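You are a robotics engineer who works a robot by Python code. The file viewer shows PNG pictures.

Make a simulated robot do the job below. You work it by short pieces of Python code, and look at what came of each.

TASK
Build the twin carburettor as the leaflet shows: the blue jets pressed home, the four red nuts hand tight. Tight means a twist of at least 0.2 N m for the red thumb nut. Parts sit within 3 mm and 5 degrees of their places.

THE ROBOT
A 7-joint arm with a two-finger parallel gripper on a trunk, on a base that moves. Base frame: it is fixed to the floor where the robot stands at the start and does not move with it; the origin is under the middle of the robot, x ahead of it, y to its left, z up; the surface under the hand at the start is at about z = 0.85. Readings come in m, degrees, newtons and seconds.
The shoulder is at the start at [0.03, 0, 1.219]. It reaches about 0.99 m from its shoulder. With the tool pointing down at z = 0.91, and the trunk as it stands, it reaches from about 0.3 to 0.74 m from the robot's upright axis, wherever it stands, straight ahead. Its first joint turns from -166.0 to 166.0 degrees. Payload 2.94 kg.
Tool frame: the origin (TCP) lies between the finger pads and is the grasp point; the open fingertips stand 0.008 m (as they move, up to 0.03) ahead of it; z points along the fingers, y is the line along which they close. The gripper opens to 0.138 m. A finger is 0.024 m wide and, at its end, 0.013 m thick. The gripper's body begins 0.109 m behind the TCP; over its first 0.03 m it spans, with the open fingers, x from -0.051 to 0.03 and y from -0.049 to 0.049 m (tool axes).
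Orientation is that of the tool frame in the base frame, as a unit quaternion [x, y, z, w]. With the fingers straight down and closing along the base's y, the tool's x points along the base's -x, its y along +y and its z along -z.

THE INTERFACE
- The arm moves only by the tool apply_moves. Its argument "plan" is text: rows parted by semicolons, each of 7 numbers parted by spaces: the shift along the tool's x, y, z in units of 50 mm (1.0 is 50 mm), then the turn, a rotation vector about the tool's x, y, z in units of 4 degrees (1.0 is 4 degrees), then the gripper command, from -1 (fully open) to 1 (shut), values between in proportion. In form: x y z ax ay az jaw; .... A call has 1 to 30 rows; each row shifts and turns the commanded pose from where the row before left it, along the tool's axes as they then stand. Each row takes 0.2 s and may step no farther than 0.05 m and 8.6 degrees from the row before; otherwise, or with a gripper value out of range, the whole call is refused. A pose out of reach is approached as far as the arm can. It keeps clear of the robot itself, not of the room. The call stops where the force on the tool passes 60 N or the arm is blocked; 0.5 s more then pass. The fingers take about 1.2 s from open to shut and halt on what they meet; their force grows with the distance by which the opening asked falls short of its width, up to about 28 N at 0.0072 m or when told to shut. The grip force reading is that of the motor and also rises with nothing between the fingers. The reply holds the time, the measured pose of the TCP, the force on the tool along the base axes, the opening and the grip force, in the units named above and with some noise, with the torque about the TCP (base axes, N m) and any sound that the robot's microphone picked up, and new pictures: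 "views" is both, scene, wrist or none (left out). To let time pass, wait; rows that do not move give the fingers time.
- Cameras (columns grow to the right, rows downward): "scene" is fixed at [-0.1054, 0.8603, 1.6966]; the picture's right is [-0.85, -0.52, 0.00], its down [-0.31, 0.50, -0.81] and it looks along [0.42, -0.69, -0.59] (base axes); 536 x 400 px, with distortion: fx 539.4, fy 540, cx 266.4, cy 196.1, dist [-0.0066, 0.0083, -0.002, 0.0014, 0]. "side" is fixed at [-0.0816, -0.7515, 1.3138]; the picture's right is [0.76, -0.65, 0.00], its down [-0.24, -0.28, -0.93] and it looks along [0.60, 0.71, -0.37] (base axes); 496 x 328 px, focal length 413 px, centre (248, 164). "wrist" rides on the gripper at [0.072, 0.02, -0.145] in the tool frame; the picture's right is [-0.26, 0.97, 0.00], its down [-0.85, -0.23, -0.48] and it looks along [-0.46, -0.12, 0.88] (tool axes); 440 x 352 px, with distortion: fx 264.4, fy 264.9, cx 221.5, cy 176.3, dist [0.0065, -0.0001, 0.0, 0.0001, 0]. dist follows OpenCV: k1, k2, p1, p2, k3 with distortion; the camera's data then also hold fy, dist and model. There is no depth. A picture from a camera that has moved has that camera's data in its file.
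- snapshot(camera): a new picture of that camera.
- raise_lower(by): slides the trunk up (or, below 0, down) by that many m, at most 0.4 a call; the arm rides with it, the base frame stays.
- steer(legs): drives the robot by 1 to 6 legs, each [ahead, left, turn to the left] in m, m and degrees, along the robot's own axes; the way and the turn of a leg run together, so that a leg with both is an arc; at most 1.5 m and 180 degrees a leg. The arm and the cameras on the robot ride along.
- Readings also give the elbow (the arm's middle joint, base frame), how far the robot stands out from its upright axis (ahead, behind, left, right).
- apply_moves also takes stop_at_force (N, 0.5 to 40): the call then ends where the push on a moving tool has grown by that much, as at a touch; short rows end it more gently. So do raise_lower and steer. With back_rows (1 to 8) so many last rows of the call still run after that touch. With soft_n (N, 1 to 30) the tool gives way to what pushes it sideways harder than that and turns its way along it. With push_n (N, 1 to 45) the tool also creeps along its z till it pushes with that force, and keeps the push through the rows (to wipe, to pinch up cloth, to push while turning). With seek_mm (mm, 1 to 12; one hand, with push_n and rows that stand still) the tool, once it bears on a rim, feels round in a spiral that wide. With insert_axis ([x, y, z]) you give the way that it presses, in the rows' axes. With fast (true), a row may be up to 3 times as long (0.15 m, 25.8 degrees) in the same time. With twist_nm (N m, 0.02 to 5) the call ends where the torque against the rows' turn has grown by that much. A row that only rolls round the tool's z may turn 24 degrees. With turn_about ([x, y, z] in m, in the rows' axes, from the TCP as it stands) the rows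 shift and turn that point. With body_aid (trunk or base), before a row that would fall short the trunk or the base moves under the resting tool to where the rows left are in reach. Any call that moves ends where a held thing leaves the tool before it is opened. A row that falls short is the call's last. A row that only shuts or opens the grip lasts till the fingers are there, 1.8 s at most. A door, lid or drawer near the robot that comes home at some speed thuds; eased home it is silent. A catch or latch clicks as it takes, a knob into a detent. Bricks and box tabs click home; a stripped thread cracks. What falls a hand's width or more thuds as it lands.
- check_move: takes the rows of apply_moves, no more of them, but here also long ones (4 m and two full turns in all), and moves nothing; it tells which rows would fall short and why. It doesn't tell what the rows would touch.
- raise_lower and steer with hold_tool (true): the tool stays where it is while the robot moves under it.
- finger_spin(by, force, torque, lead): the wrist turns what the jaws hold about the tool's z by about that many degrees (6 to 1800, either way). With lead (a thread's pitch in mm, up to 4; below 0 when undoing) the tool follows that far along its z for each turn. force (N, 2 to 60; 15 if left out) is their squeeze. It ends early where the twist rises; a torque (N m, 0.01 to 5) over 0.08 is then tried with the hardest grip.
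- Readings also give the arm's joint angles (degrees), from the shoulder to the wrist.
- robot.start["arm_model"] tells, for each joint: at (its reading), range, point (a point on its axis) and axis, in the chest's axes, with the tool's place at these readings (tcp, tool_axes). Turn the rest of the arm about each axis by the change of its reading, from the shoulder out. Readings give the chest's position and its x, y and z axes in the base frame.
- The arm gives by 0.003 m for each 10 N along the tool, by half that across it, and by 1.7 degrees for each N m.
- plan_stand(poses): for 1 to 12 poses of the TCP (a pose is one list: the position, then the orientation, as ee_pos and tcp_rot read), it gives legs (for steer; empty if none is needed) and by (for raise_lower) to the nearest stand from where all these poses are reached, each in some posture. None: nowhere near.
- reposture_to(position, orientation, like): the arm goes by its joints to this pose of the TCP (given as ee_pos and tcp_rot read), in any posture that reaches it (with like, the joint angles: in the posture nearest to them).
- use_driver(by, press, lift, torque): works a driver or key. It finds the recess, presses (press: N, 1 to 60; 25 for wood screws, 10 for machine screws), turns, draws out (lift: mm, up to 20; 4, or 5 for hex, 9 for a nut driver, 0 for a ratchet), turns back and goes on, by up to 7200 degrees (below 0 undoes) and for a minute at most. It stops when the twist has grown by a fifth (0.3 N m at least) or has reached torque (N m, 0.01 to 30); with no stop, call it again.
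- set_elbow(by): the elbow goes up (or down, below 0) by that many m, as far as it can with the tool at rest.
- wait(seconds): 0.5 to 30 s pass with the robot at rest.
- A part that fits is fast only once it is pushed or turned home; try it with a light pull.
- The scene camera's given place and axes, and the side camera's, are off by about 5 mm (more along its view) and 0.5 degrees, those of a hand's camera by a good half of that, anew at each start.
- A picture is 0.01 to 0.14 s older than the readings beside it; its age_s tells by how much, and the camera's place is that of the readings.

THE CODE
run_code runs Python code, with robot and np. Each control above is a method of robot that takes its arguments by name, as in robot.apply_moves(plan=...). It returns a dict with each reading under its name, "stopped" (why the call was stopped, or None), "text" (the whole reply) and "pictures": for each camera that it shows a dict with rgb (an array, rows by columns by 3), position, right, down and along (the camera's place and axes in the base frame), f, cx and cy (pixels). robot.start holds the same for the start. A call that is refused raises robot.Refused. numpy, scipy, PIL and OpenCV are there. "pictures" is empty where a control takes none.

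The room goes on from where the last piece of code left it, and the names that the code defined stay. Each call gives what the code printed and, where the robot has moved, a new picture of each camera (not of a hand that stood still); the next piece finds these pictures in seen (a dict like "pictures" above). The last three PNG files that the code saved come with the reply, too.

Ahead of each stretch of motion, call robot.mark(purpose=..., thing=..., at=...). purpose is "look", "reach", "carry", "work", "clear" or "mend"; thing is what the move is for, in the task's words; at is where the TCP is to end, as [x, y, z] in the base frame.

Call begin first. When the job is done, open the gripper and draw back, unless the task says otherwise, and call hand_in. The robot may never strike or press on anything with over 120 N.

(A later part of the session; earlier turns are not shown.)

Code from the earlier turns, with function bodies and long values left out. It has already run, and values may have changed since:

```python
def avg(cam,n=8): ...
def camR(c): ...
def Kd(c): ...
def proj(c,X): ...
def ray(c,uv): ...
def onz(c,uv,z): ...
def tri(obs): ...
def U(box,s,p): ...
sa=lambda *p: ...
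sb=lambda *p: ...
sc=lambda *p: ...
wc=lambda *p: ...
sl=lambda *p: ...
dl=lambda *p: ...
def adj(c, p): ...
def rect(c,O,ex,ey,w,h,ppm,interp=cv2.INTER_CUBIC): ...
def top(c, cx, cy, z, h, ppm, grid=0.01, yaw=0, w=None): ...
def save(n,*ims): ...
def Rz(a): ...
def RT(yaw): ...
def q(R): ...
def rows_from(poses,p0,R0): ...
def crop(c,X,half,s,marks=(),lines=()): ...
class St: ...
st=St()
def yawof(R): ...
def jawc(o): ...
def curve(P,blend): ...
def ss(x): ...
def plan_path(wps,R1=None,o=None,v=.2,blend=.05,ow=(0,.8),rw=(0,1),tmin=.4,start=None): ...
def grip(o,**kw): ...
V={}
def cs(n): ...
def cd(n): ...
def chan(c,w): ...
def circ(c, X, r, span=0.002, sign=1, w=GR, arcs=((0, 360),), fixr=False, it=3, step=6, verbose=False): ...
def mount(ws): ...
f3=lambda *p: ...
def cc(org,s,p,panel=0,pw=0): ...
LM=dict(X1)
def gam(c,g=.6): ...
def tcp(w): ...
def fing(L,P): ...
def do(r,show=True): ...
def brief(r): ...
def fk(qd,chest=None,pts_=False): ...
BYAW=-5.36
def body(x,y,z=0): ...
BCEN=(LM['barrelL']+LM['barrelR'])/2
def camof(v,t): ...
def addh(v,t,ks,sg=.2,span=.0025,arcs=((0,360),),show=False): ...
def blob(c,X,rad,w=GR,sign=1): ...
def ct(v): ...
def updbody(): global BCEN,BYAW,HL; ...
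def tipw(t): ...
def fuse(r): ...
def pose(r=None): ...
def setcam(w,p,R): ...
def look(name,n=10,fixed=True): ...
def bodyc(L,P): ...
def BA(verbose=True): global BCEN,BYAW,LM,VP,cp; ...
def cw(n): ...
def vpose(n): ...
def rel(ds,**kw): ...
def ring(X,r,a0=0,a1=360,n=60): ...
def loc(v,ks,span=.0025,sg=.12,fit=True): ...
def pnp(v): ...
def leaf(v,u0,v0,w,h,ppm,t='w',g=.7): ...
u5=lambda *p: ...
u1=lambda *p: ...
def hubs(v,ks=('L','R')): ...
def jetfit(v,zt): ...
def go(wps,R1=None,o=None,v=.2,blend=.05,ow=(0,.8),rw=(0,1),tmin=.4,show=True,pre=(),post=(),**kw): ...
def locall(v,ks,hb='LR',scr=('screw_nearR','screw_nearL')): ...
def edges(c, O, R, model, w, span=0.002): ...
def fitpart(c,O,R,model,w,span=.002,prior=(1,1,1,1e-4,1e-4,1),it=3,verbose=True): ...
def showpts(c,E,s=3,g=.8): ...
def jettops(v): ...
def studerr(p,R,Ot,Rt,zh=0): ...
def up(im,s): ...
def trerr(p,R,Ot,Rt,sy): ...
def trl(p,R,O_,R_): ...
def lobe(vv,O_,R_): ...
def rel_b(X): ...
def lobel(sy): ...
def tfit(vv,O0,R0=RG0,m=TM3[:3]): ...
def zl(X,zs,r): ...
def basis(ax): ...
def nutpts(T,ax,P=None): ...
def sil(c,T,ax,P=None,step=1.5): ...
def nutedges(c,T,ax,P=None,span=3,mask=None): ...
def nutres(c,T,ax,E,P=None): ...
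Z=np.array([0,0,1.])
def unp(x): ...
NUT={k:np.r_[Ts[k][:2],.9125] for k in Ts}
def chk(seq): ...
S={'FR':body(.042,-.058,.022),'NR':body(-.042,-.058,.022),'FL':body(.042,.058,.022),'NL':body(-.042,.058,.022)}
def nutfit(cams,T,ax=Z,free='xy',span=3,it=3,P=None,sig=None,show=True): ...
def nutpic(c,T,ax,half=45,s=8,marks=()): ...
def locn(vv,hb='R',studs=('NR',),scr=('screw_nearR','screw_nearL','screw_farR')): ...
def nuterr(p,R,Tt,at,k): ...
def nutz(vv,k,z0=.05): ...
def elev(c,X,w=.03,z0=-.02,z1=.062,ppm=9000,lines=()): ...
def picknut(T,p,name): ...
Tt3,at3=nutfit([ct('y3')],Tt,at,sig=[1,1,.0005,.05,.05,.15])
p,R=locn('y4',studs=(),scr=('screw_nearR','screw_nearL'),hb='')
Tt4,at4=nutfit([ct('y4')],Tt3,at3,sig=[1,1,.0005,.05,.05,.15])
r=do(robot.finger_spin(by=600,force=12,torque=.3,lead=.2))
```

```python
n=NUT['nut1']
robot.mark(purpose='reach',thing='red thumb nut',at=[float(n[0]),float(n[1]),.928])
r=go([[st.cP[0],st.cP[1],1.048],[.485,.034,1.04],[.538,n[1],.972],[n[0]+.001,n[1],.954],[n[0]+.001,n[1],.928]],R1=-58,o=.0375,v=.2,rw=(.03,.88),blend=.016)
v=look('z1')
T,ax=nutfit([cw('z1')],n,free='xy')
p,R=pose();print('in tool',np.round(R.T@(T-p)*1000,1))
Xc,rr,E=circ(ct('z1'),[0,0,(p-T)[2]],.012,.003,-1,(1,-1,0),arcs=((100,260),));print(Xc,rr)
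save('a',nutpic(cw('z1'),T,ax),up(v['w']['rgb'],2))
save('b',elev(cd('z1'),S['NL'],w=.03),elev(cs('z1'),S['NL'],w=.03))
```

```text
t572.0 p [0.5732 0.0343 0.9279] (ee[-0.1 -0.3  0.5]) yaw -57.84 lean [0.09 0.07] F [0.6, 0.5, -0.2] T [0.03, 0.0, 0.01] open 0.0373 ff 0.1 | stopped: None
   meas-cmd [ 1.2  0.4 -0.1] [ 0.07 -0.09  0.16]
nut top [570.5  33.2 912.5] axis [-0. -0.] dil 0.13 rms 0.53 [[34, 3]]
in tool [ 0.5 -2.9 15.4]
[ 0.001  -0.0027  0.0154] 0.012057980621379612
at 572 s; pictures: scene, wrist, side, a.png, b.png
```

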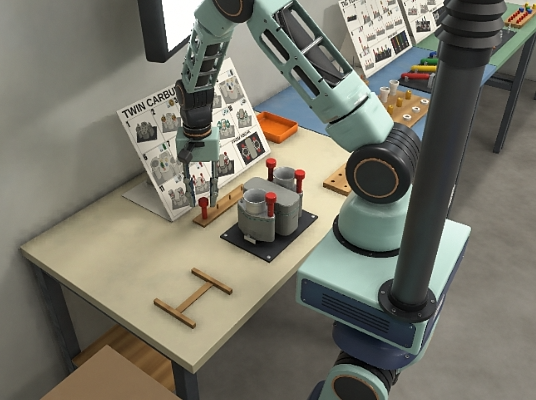

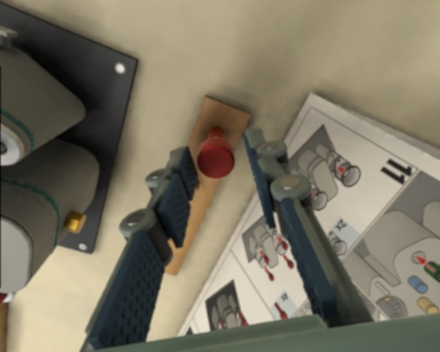

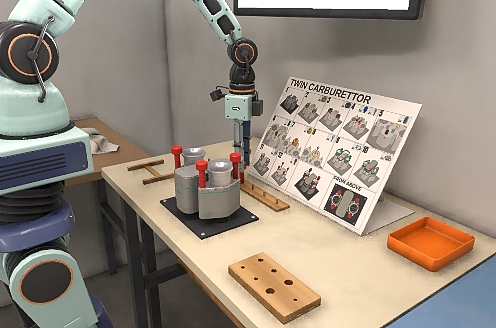

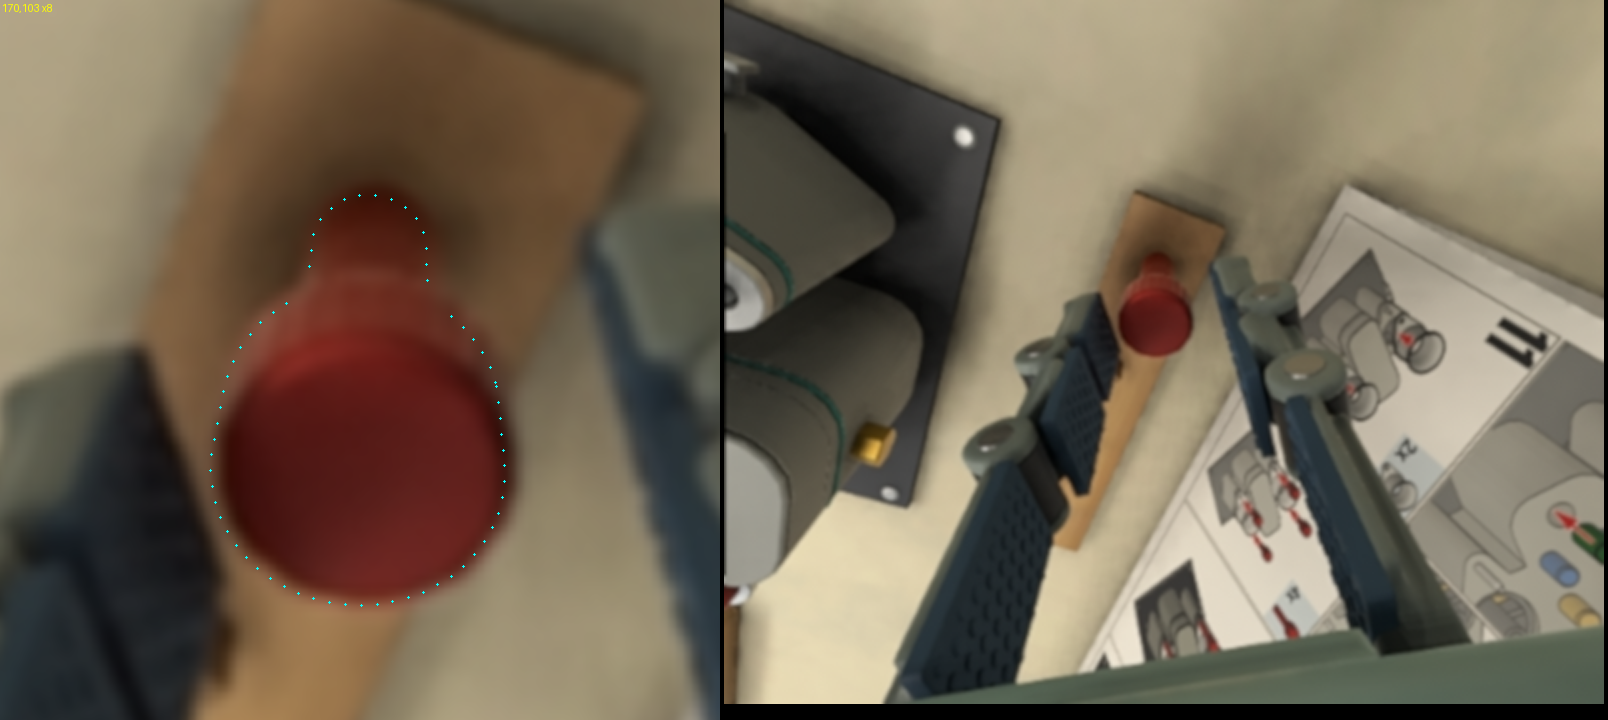

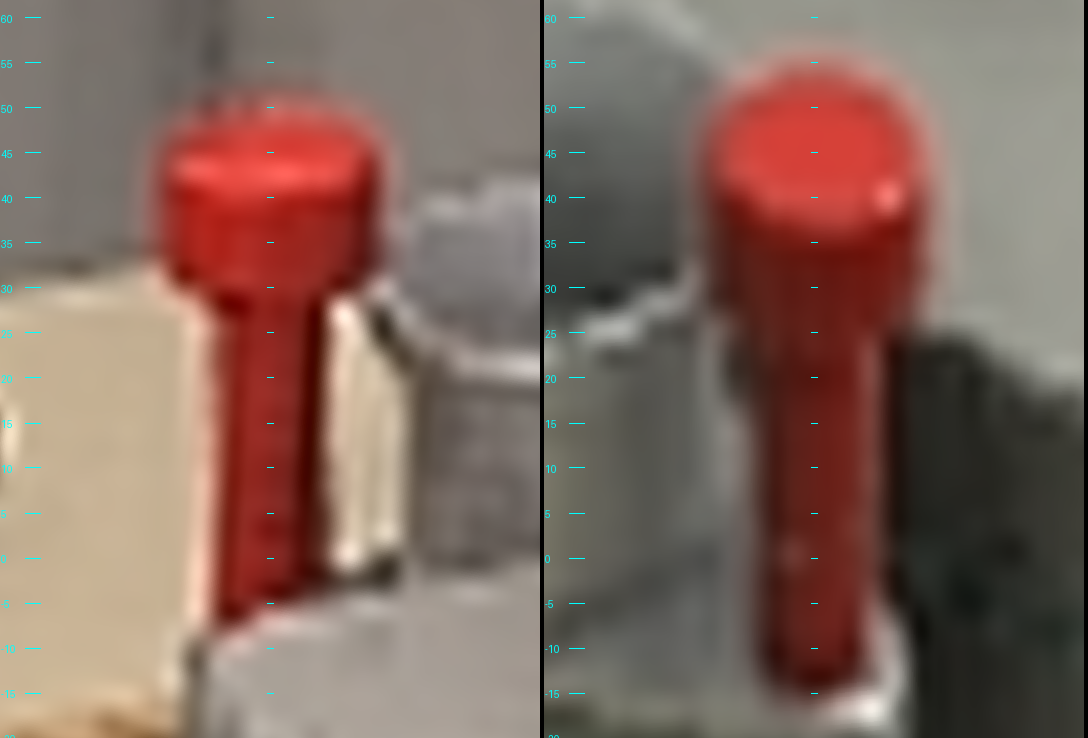

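```python
r=rel([st.cR@[.0006,-.0029,0]],tmin=.4)
grip(.016)
look('z2');Xc,rr,E=circ(ct('z2'),[0,0,.015],.012,.003,-1,(1,-1,0),arcs=((130,230),),fixr=True);print(Xc)
assert abs(st.r['opening']-.0245)<.002 and abs(Xc[0])<.003
Tt,at=np.array([Xc[0],0,.0145]),-Z
yw=-45
tgt=S['FL']-RT(yw)@np.array([Tt[0],0,0]);tgt[2]=1.032
robot.mark(purpose='carry',thing='red thumb nut',at=[float(tgt[0]),float(tgt[1]),1.02])
r=go([[st.cP[0],st.cP[1],.956],[.535,.033,.975],[.505,.031,1.05],[tgt[0],tgt[1],1.05],tgt],R1=yw,rw=(.1,.9),v=.13,blend=.014)
v=look('z3')
LM.setdefault('screw_farL',LM['screw_nearL']+LM['screw_farR']-LM['screw_nearR'])
p,R=locn('z3',studs=(),scr=('screw_nearL','screw_farL'),hb='L')
Tt3,at3=nutfit([ct('z3')],Tt,at,sig=[1,1,.0005,.05,.05,.15]);nuterr(p,R,Tt3,at3,'FL')
save('a',nutpic(ct('z2'),Tt,at),nutpic(cw('z3'),p+R@Tt3,R@at3,marks=[S['FL'],S['FL']-[0,0,.011]]))
save('b',elev(cd('z3'),S['FL'],w=.025),elev(cs('z3'),S['FL'],w=.025))
```

```text
t572.8 p [0.5697 0.0339 0.9282] (ee[0.2 0.1 0.8]) yaw -57.81 lean [0.17 0.  ] F [0.2, 1.1, 0.1] T [-0.01, 0.01, 0.02] open 0.0373 ff 0.1 | stopped: None
   meas-cmd [0.5 1.1 0.2] [ 0.   -0.17  0.19]
t574.0 p [0.5697 0.034  0.9282] (ee[0.2 0.1 0.8]) yaw -57.80 lean [ 0.17 -0.  ] F [0.0, 0.2, -0.8] T [0.03, -0.02, -0.01] open 0.0248 ff 27.1 | stopped: None
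   > mean force: [-0.19, 0.0, 0.23]
[-0.0002 -0.0007  0.015 ]
t576.8 p [0.4624 0.0269 1.031 ] (ee[-0.2  0.1  0.7]) yaw -45.16 lean [-0.2  -0.04] F [0.1, 0.7, -0.2] T [0.01, -0.02, -0.01] open 0.0248 ff 27.7 | stopped: None
   meas-cmd [ 0.5 -0.3 -1. ] [-0.04  0.2  -0.16]
screw_nearL [-0.4  0.2] | screw_farL [-0.5  0.1] | hubL d 8.93 [-0.3  0. ] 60  | 

pnp cost 0.7 tcp [0.4626 0.027  1.0313] vis-read [0.26 0.11 0.25] vis-cmd [ 0.72 -0.17 -0.71] lean [-0.17  0.  ]
nut top [ 0.3 -0.2 14.3] axis [-0.6 -3.3] dil 0.44 rms 0.32 [[19, 0]]
bottom-stud [1.9 2.7 6.2] top [ 0.2 -0.  61.6] tcp [ 0.6 -0.  75.9]
at 577 s; pictures: scene, wrist, side, a.png, b.png
```

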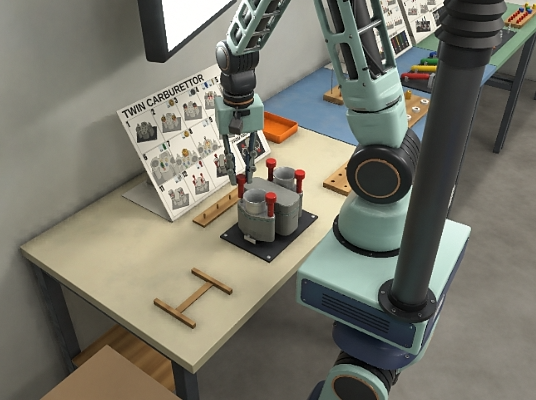

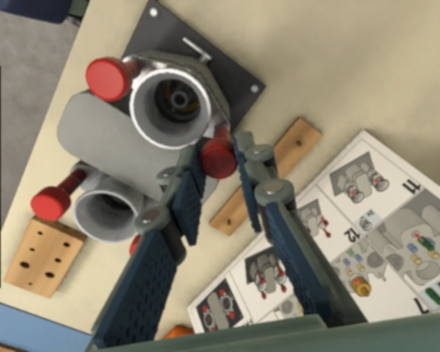

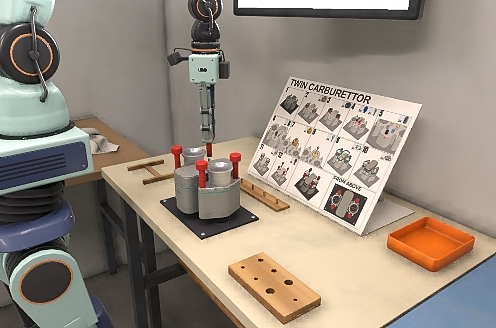

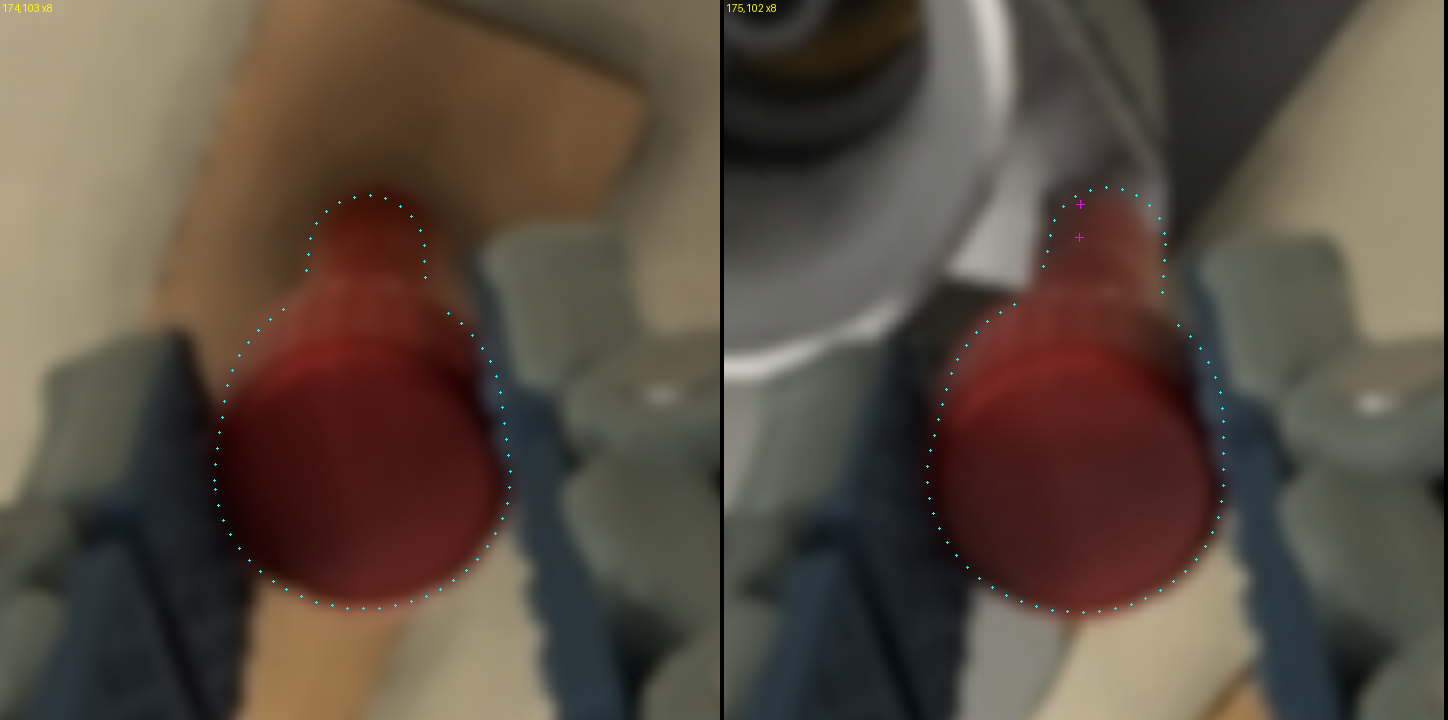

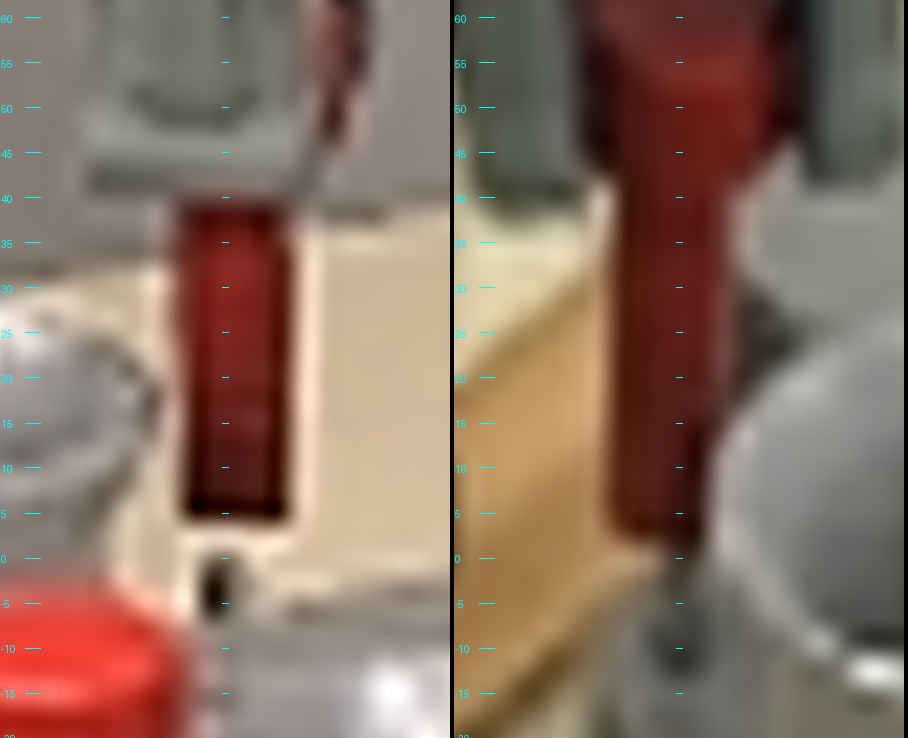

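```python
r=rel([[-.0016,-.0005,-.0015],[-.0016,-.0005,-.019]],v=.015,tmin=1.4,blend=.001,stop_at_force=4)
v=look('z4')
p,R=locn('z4',studs=(),scr=('screw_nearL','screw_farL'),hb='L');print('tcp-stud',np.round((p-S['FL'])*1000,1))
save('b',elev(cd('z4'),S['FL'],w=.025),elev(cs('z4'),S['FL'],w=.025),nutpic(ct('z4'),Tt,at))
```

```text
t579.0 p [0.4611 0.0278 1.0208] (ee[-0.4 -0.3 -0.5]) yaw -45.09 lean [-0.1  -0.11] F [1.4, 0.6, 0.0] T [-0.05, 0.0, -0.02] open 0.0248 ff 27.2 | stopped: stopped in row 8: the force on the tool changed by as much as was asked; the commanded pose now lies on the row's line, as far along as the tool got
   > stopped in row 8: the force on the tool changed by as much as was asked; the commanded pose now lies on the row's line, as far along as the tool got
   meas-cmd [0.8 1.2 0. ] [-0.11  0.1  -0.09]
screw_nearL [-0.5 -1. ] | screw_farL [-0.1 -0.7] | hubL d 8.89 [-0.7  0.6] 60  | 

pnp cost 1.1 tcp [0.4617 0.0273 1.0208] vis-read [ 0.59 -0.49  0.05] vis-cmd [1.35 0.69 0.05] lean [-0.06 -0.14]
tcp-stud [-0.4  0.3 65.4]
at 579 s; pictures: scene, wrist, side, b.png
```

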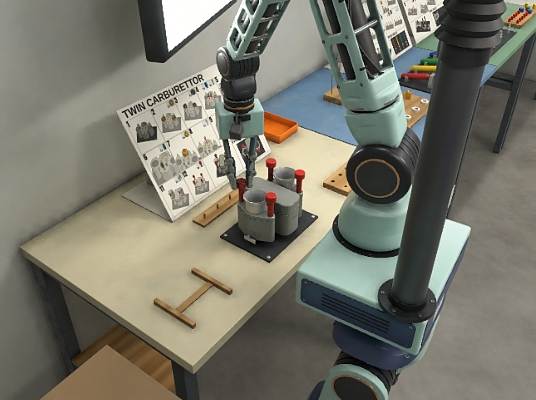

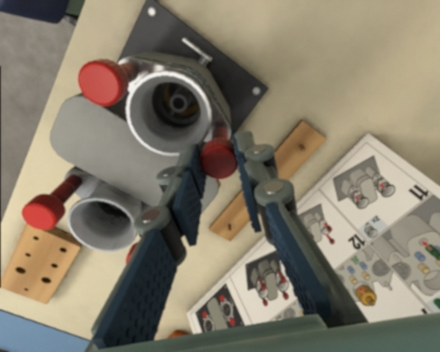

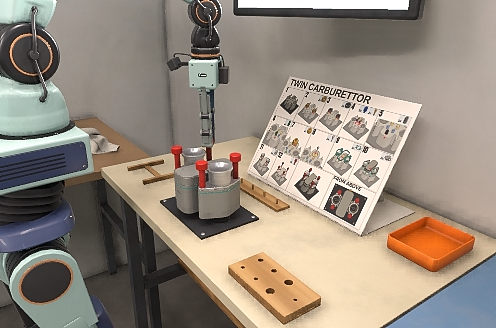

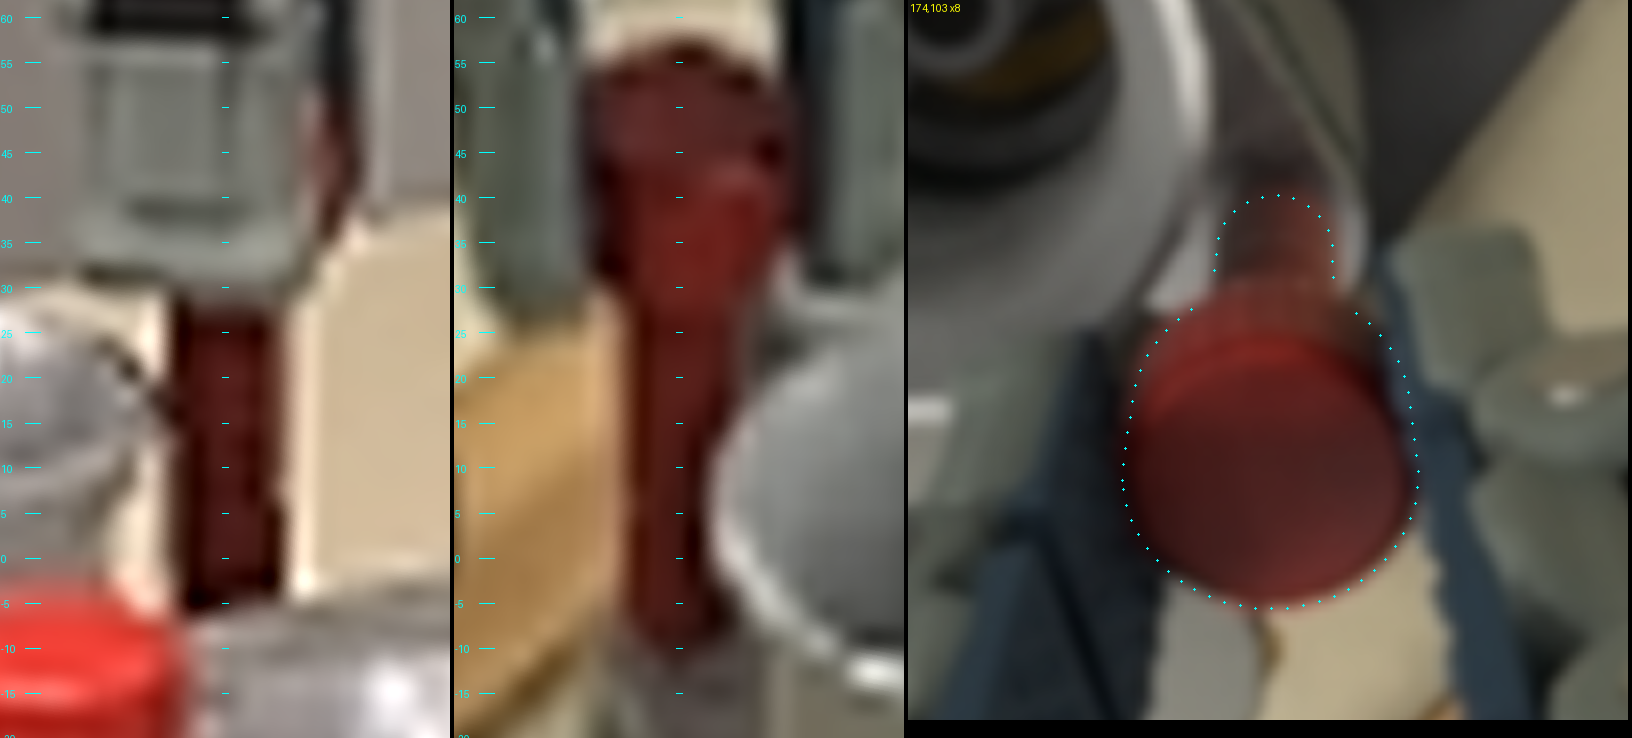

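```python
robot.mark(purpose='work',thing='red thumb nut',at=[float(S['FL'][0]),float(S['FL'][1]),1.014])
r=do(robot.finger_spin(by=1700,force=12,torque=.3,lead=.7));print(r['text'])
st.cP,st.cR=pose();st.jaw=r['opening']
v=look('z5')
save('b',elev(cd('z5'),S['FL'],w=.025),elev(cs('z4'),S['FL'],w=.025),elev(cs('z5'),S['FL'],w=.025))
```

```text
t645.1 p [0.4616 0.0269 1.0163] (ee[-0.3  0.8  0.5]) yaw 133.92 lean [ 1.03 -0.31] F [0.5, -0.1, -0.2] T [0.03, 0.01, 0.0] open 0.0376 ff 0.1 | stopped: None
   > mean force: [0.3, 0.12, -0.02]
   > fingers rolled: 1260.0
   > strokes: 8
time_s: 645.1
ee_pos: [0.4613, 0.0277, 1.0168]
tcp_rot: [0.92, -0.392, 0.009, -0.001]
force: [0.5, -0.1, -0.2]
mean force: [0.3, 0.12, -0.02]
torque: [0.03, 0.01, 0.0]
opening: 0.0376
finger_force: 0.1
joint angles: [-39.8, 31.0, -63.4, 129.6, 42.8, 42.7, 172.4]
elbow: [0.2793, 0.2205, 1.5258]
trunk travel left (down, up): [-0.443, 0.01]
robot x, y, heading: [0.0836, 0.1182, 0.1]
stands out: [0.435, 0.283, 0.283, 0.283]
chest position: [0.0802, 0.119, 1.223]
chest axes: [[1.0, -0.0017, 0.0], [0.0017, 1.0, 0.0], [0.0, 0.0, 1.0]]
fingers rolled: 1260.0
strokes: 8
at 645 s; pictures: scene, wrist, side, b.png
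```

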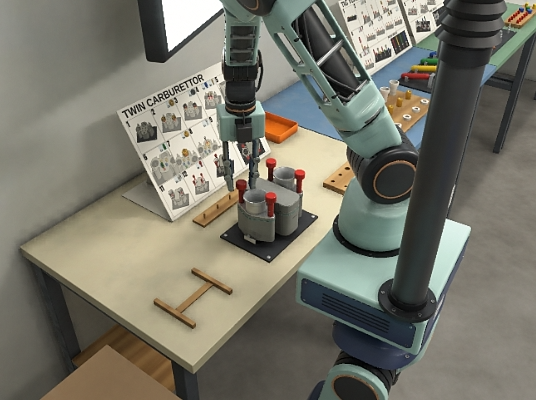

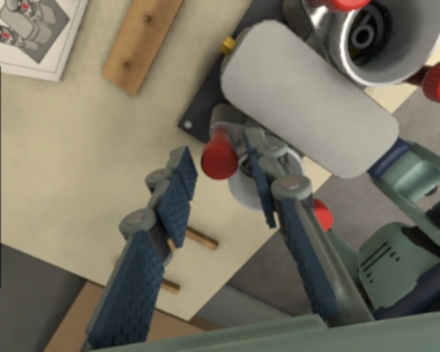

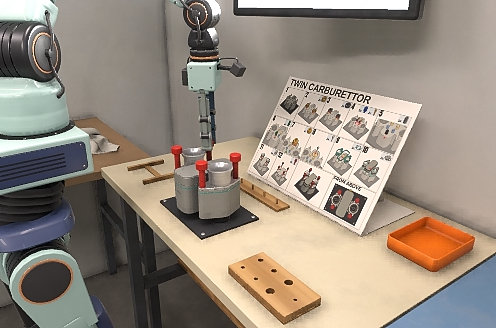

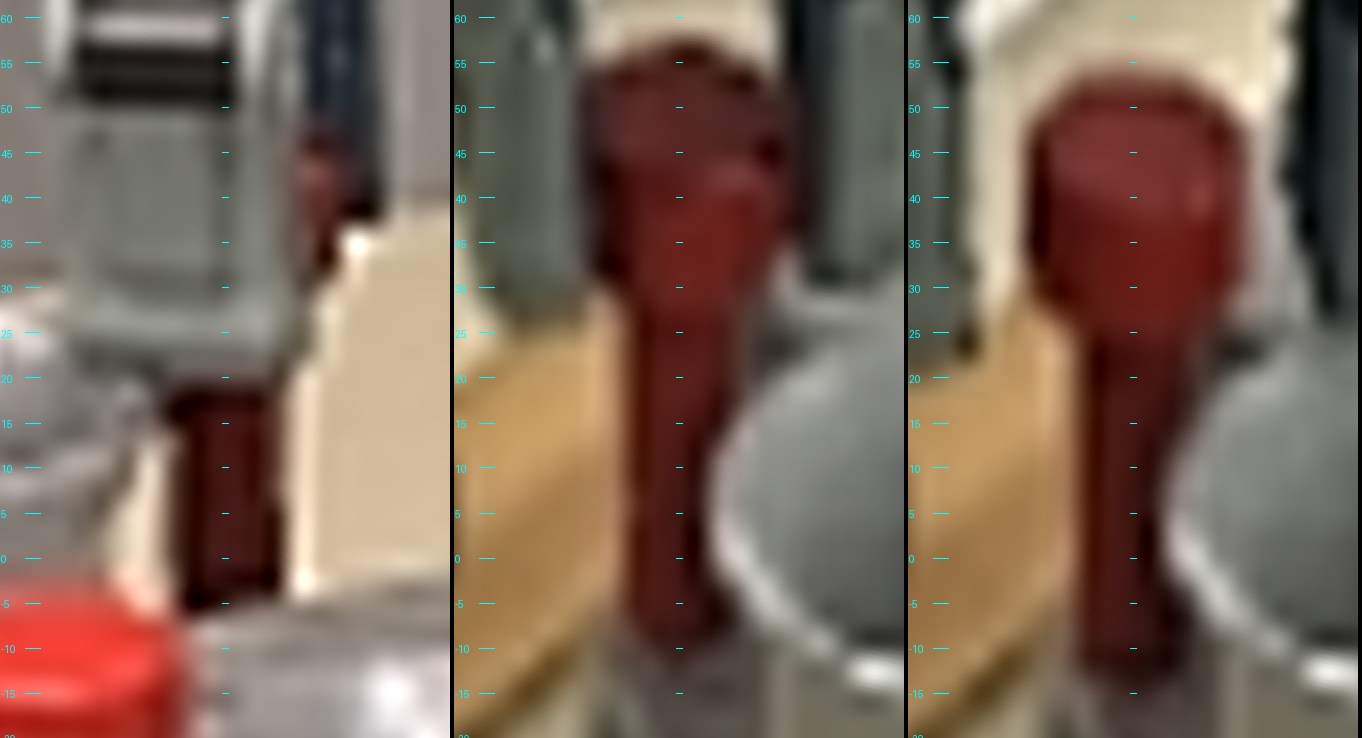

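```python
r=do(robot.finger_spin(by=500,force=12,torque=.3,lead=.4));print(r['text'])
st.cP,st.cR=pose();st.jaw=r['opening']
v=look('z6')
save('b',elev(cd('z6'),S['FL'],w=.025),elev(cs('z5'),S['FL'],w=.025),elev(cs('z6'),S['FL'],w=.025))
```

```text
t674.8 p [0.4616 0.0277 1.0155] (ee[-0.3 -0.1 -0.2]) yaw -23.59 lean [ 1.1  -0.08] F [-0.4, -0.1, 0.7] T [0.01, 0.03, -0.01] open 0.0376 ff 0.0 | stopped: the twist at the wrist rose to the torque asked for
   > mean force: [-0.25, 0.15, -0.12]
   > fingers rolled: 208.0
   > strokes: 4
   > stopped: the twist at the wrist rose to the torque asked for
time_s: 674.8
ee_pos: [0.4613, 0.0276, 1.0153]
tcp_rot: [0.205, 0.979, 0.001, 0.009]
force: [-0.4, -0.1, 0.7]
mean force: [-0.25, 0.15, -0.12]
torque: [0.01, 0.03, -0.01]
opening: 0.0376
finger_force: 0.0
joint angles: [1.7, 16.9, -14.3, 129.7, 8.0, 33.0, 1.4]
elbow: [0.2464, 0.1043, 1.5596]
trunk travel left (down, up): [-0.444, 0.01]
robot x, y, heading: [0.0836, 0.1182, 0.1]
stands out: [0.432, 0.283, 0.283, 0.283]
chest position: [0.0802, 0.119, 1.223]
chest axes: [[1.0, -0.0017, 0.0], [0.0017, 1.0, 0.0], [0.0, 0.0, 1.0]]
fingers rolled: 208.0
strokes: 4
stopped: the twist at the wrist rose to the torque asked for
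at 675 s; pictures: scene, wrist, side, b.png
```

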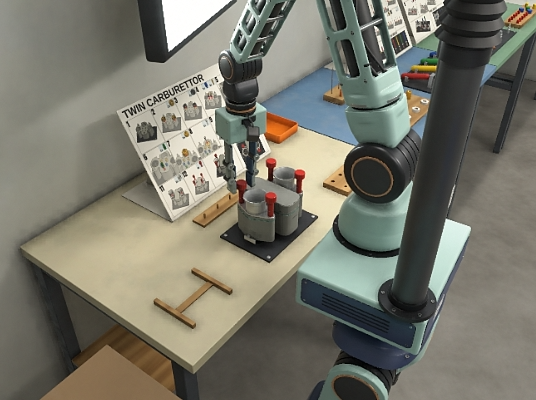

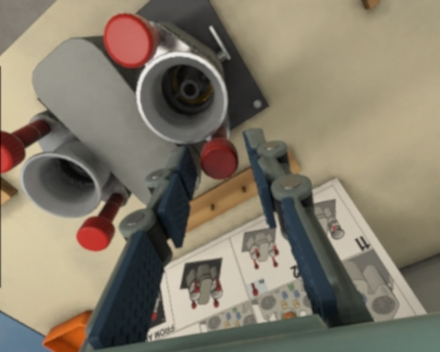

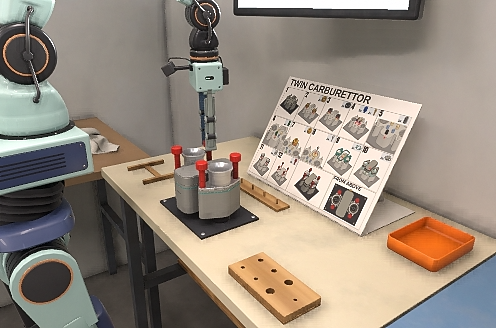

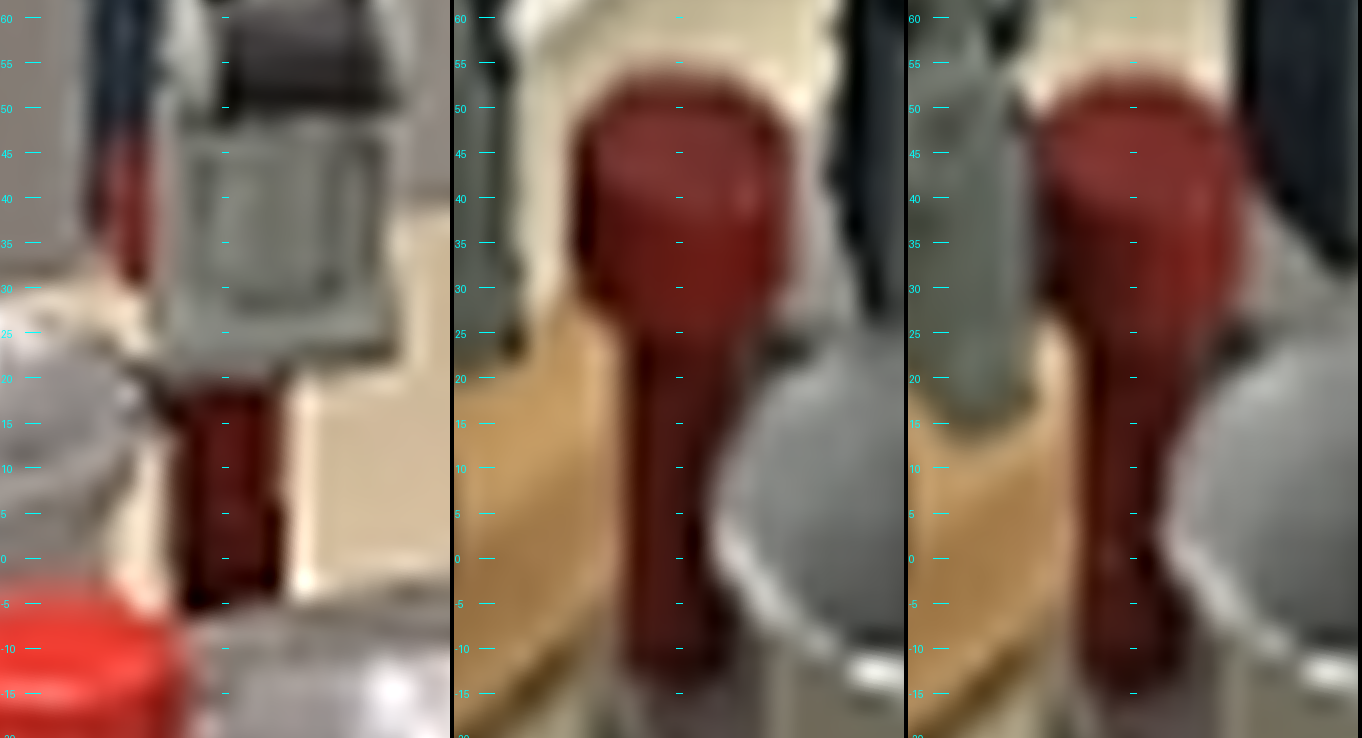

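```python
robot.mark(purpose='clear',thing='twin carburettor',at=[.42,-.01,1.14])
r=go([[st.cP[0],st.cP[1],1.075],[.42,-.01,1.14]],R1=-5,o=.11,v=.15,ow=(.3,.95),rw=(.2,1),blend=.03)
v=look('fin');V['fin']['d']=avg('side',12);V['fin']['s']=avg('scene',12)
c=cw('fin')
for k in S:
    T,a=nutfit([cs('fin'),cd('fin')],S[k]+[0,0,.0445],Z,sig=[1,1,1,.03,.03,.15],show=False);print(k,'top-stud',np.round((T-S[k])*1000,1),'lean',np.round(np.degrees(a[:2]),1))
save('a',top(c,BCEN[0],BCEN[1],BCEN[2]+.04,.1,4000,grid=0,yaw=BYAW,w=.12),crop(cw('u7'),[207,268],60,6)[::-1,::-1])
save('b',crop(cd('fin'),BCEN,50,8),crop(cs('fin'),BCEN,50,8))
save('c',up(cs('start')['rgb'],1.5),up(cs('fin')['rgb'],1.5))
```

```text
t677.0 p [ 0.4206 -0.0104  1.1392] (ee[ 0.2 -0.2 -0.2]) yaw -5.07 lean [-0.1   0.17] F [-0.1, -0.7, 0.2] T [0.03, -0.03, -0.03] open 0.1104 ff 0.1 | stopped: None
   meas-cmd [ 0.6 -0.4 -0.8] [ 0.17  0.1  -0.07]
FR top-stud [-0.3 -0.5 45.8] lean [-0.5  0.9]
NR top-stud [-0.  -0.9 46. ] lean [ 1.1 -0.3]
FL top-stud [-0.2 -0.2 46.2] lean [-1.2 -0. ]
NL top-stud [-0.2 -0.2 46.4] lean [ 0.7 -0.6]
at 677 s; pictures: scene, wrist, side, a.png, b.png, c.png
```

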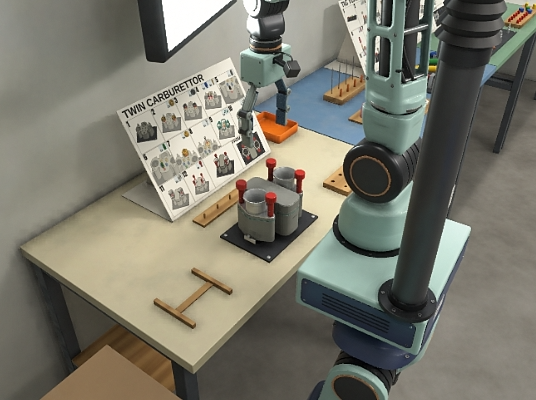

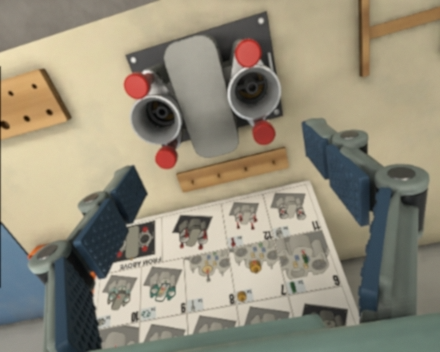

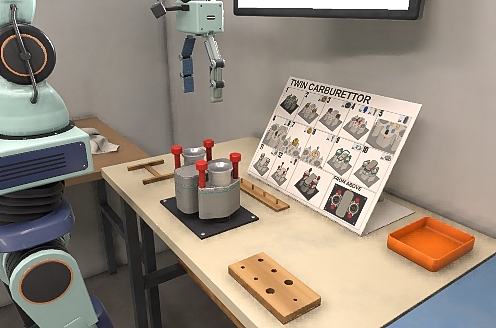

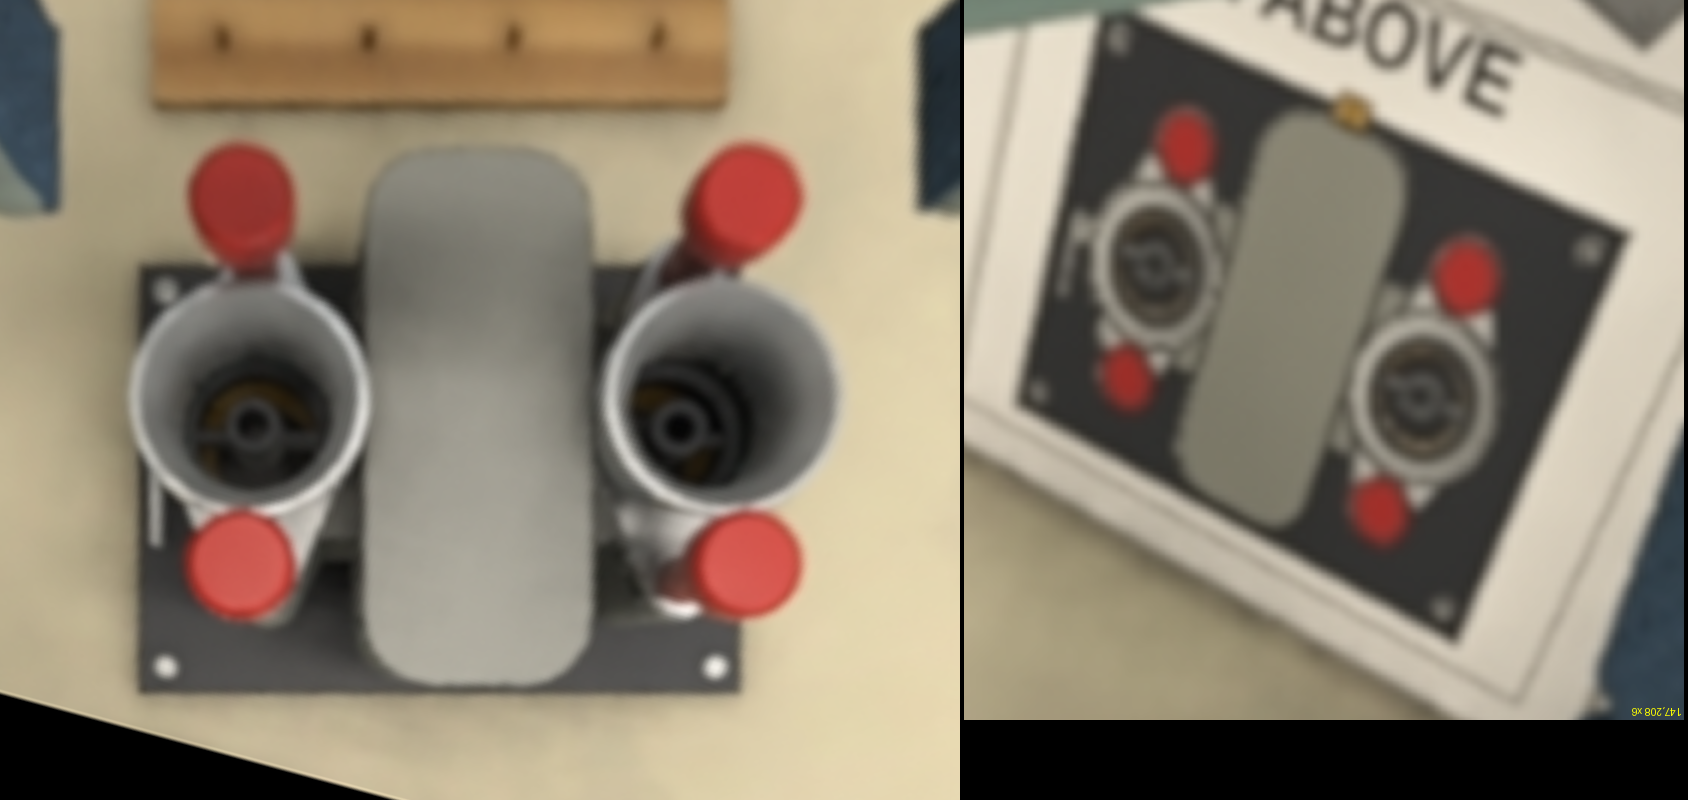

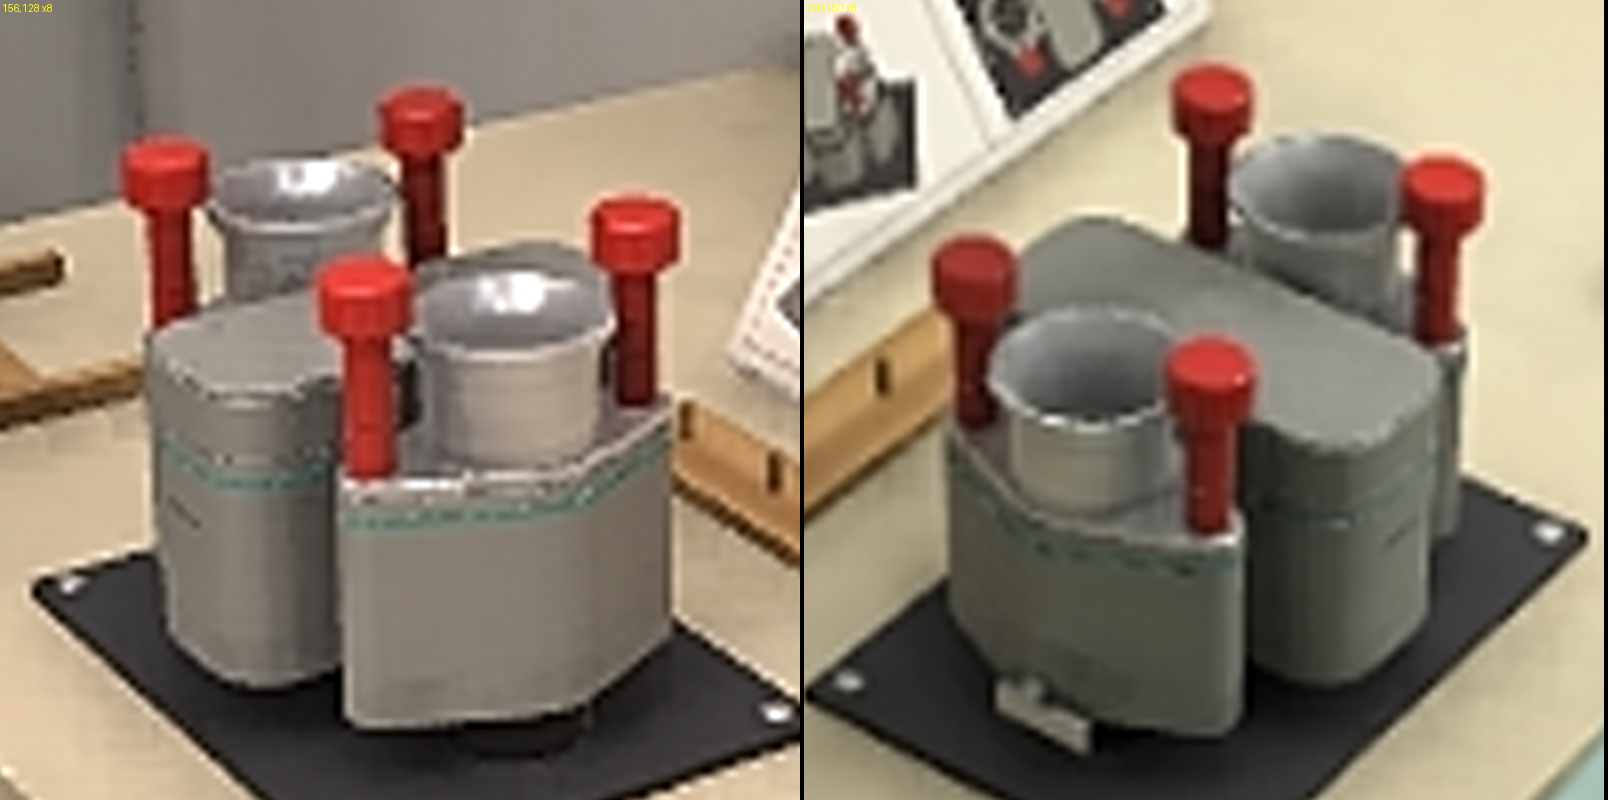

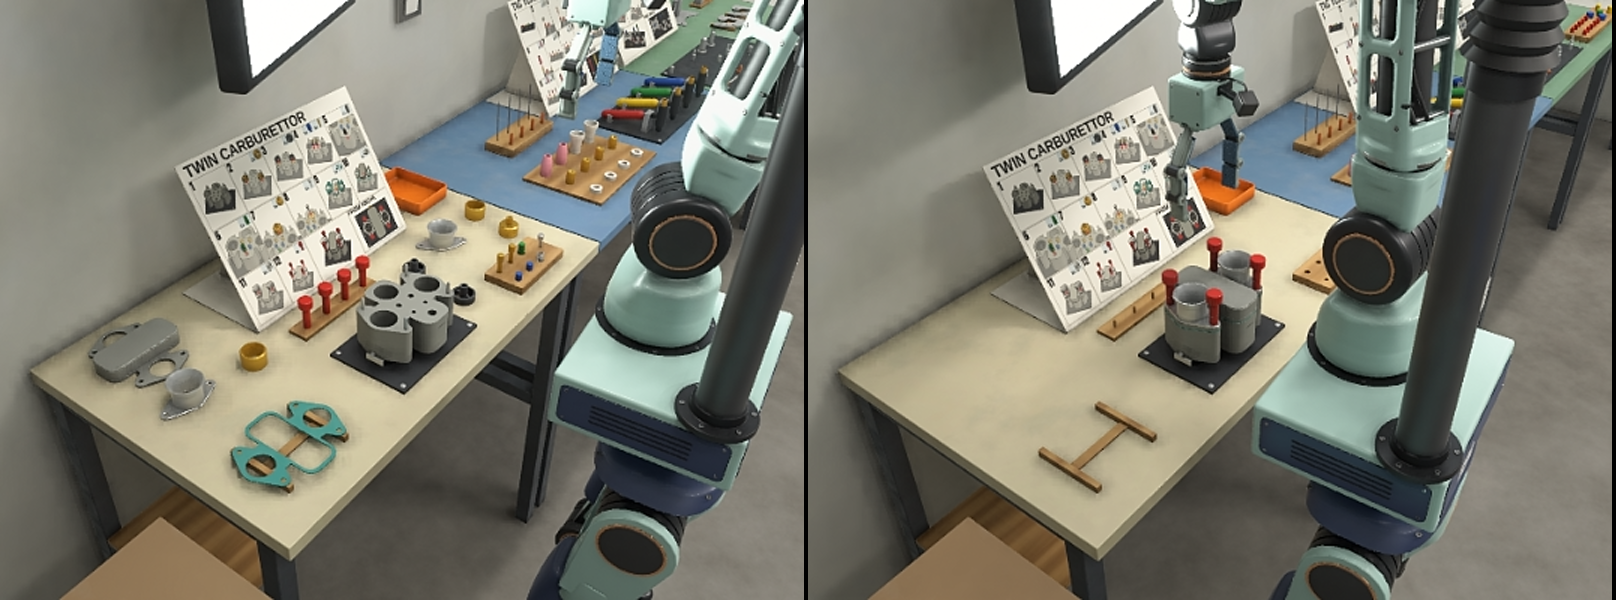

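Request:
hand_in()

```text
Handed in.
```

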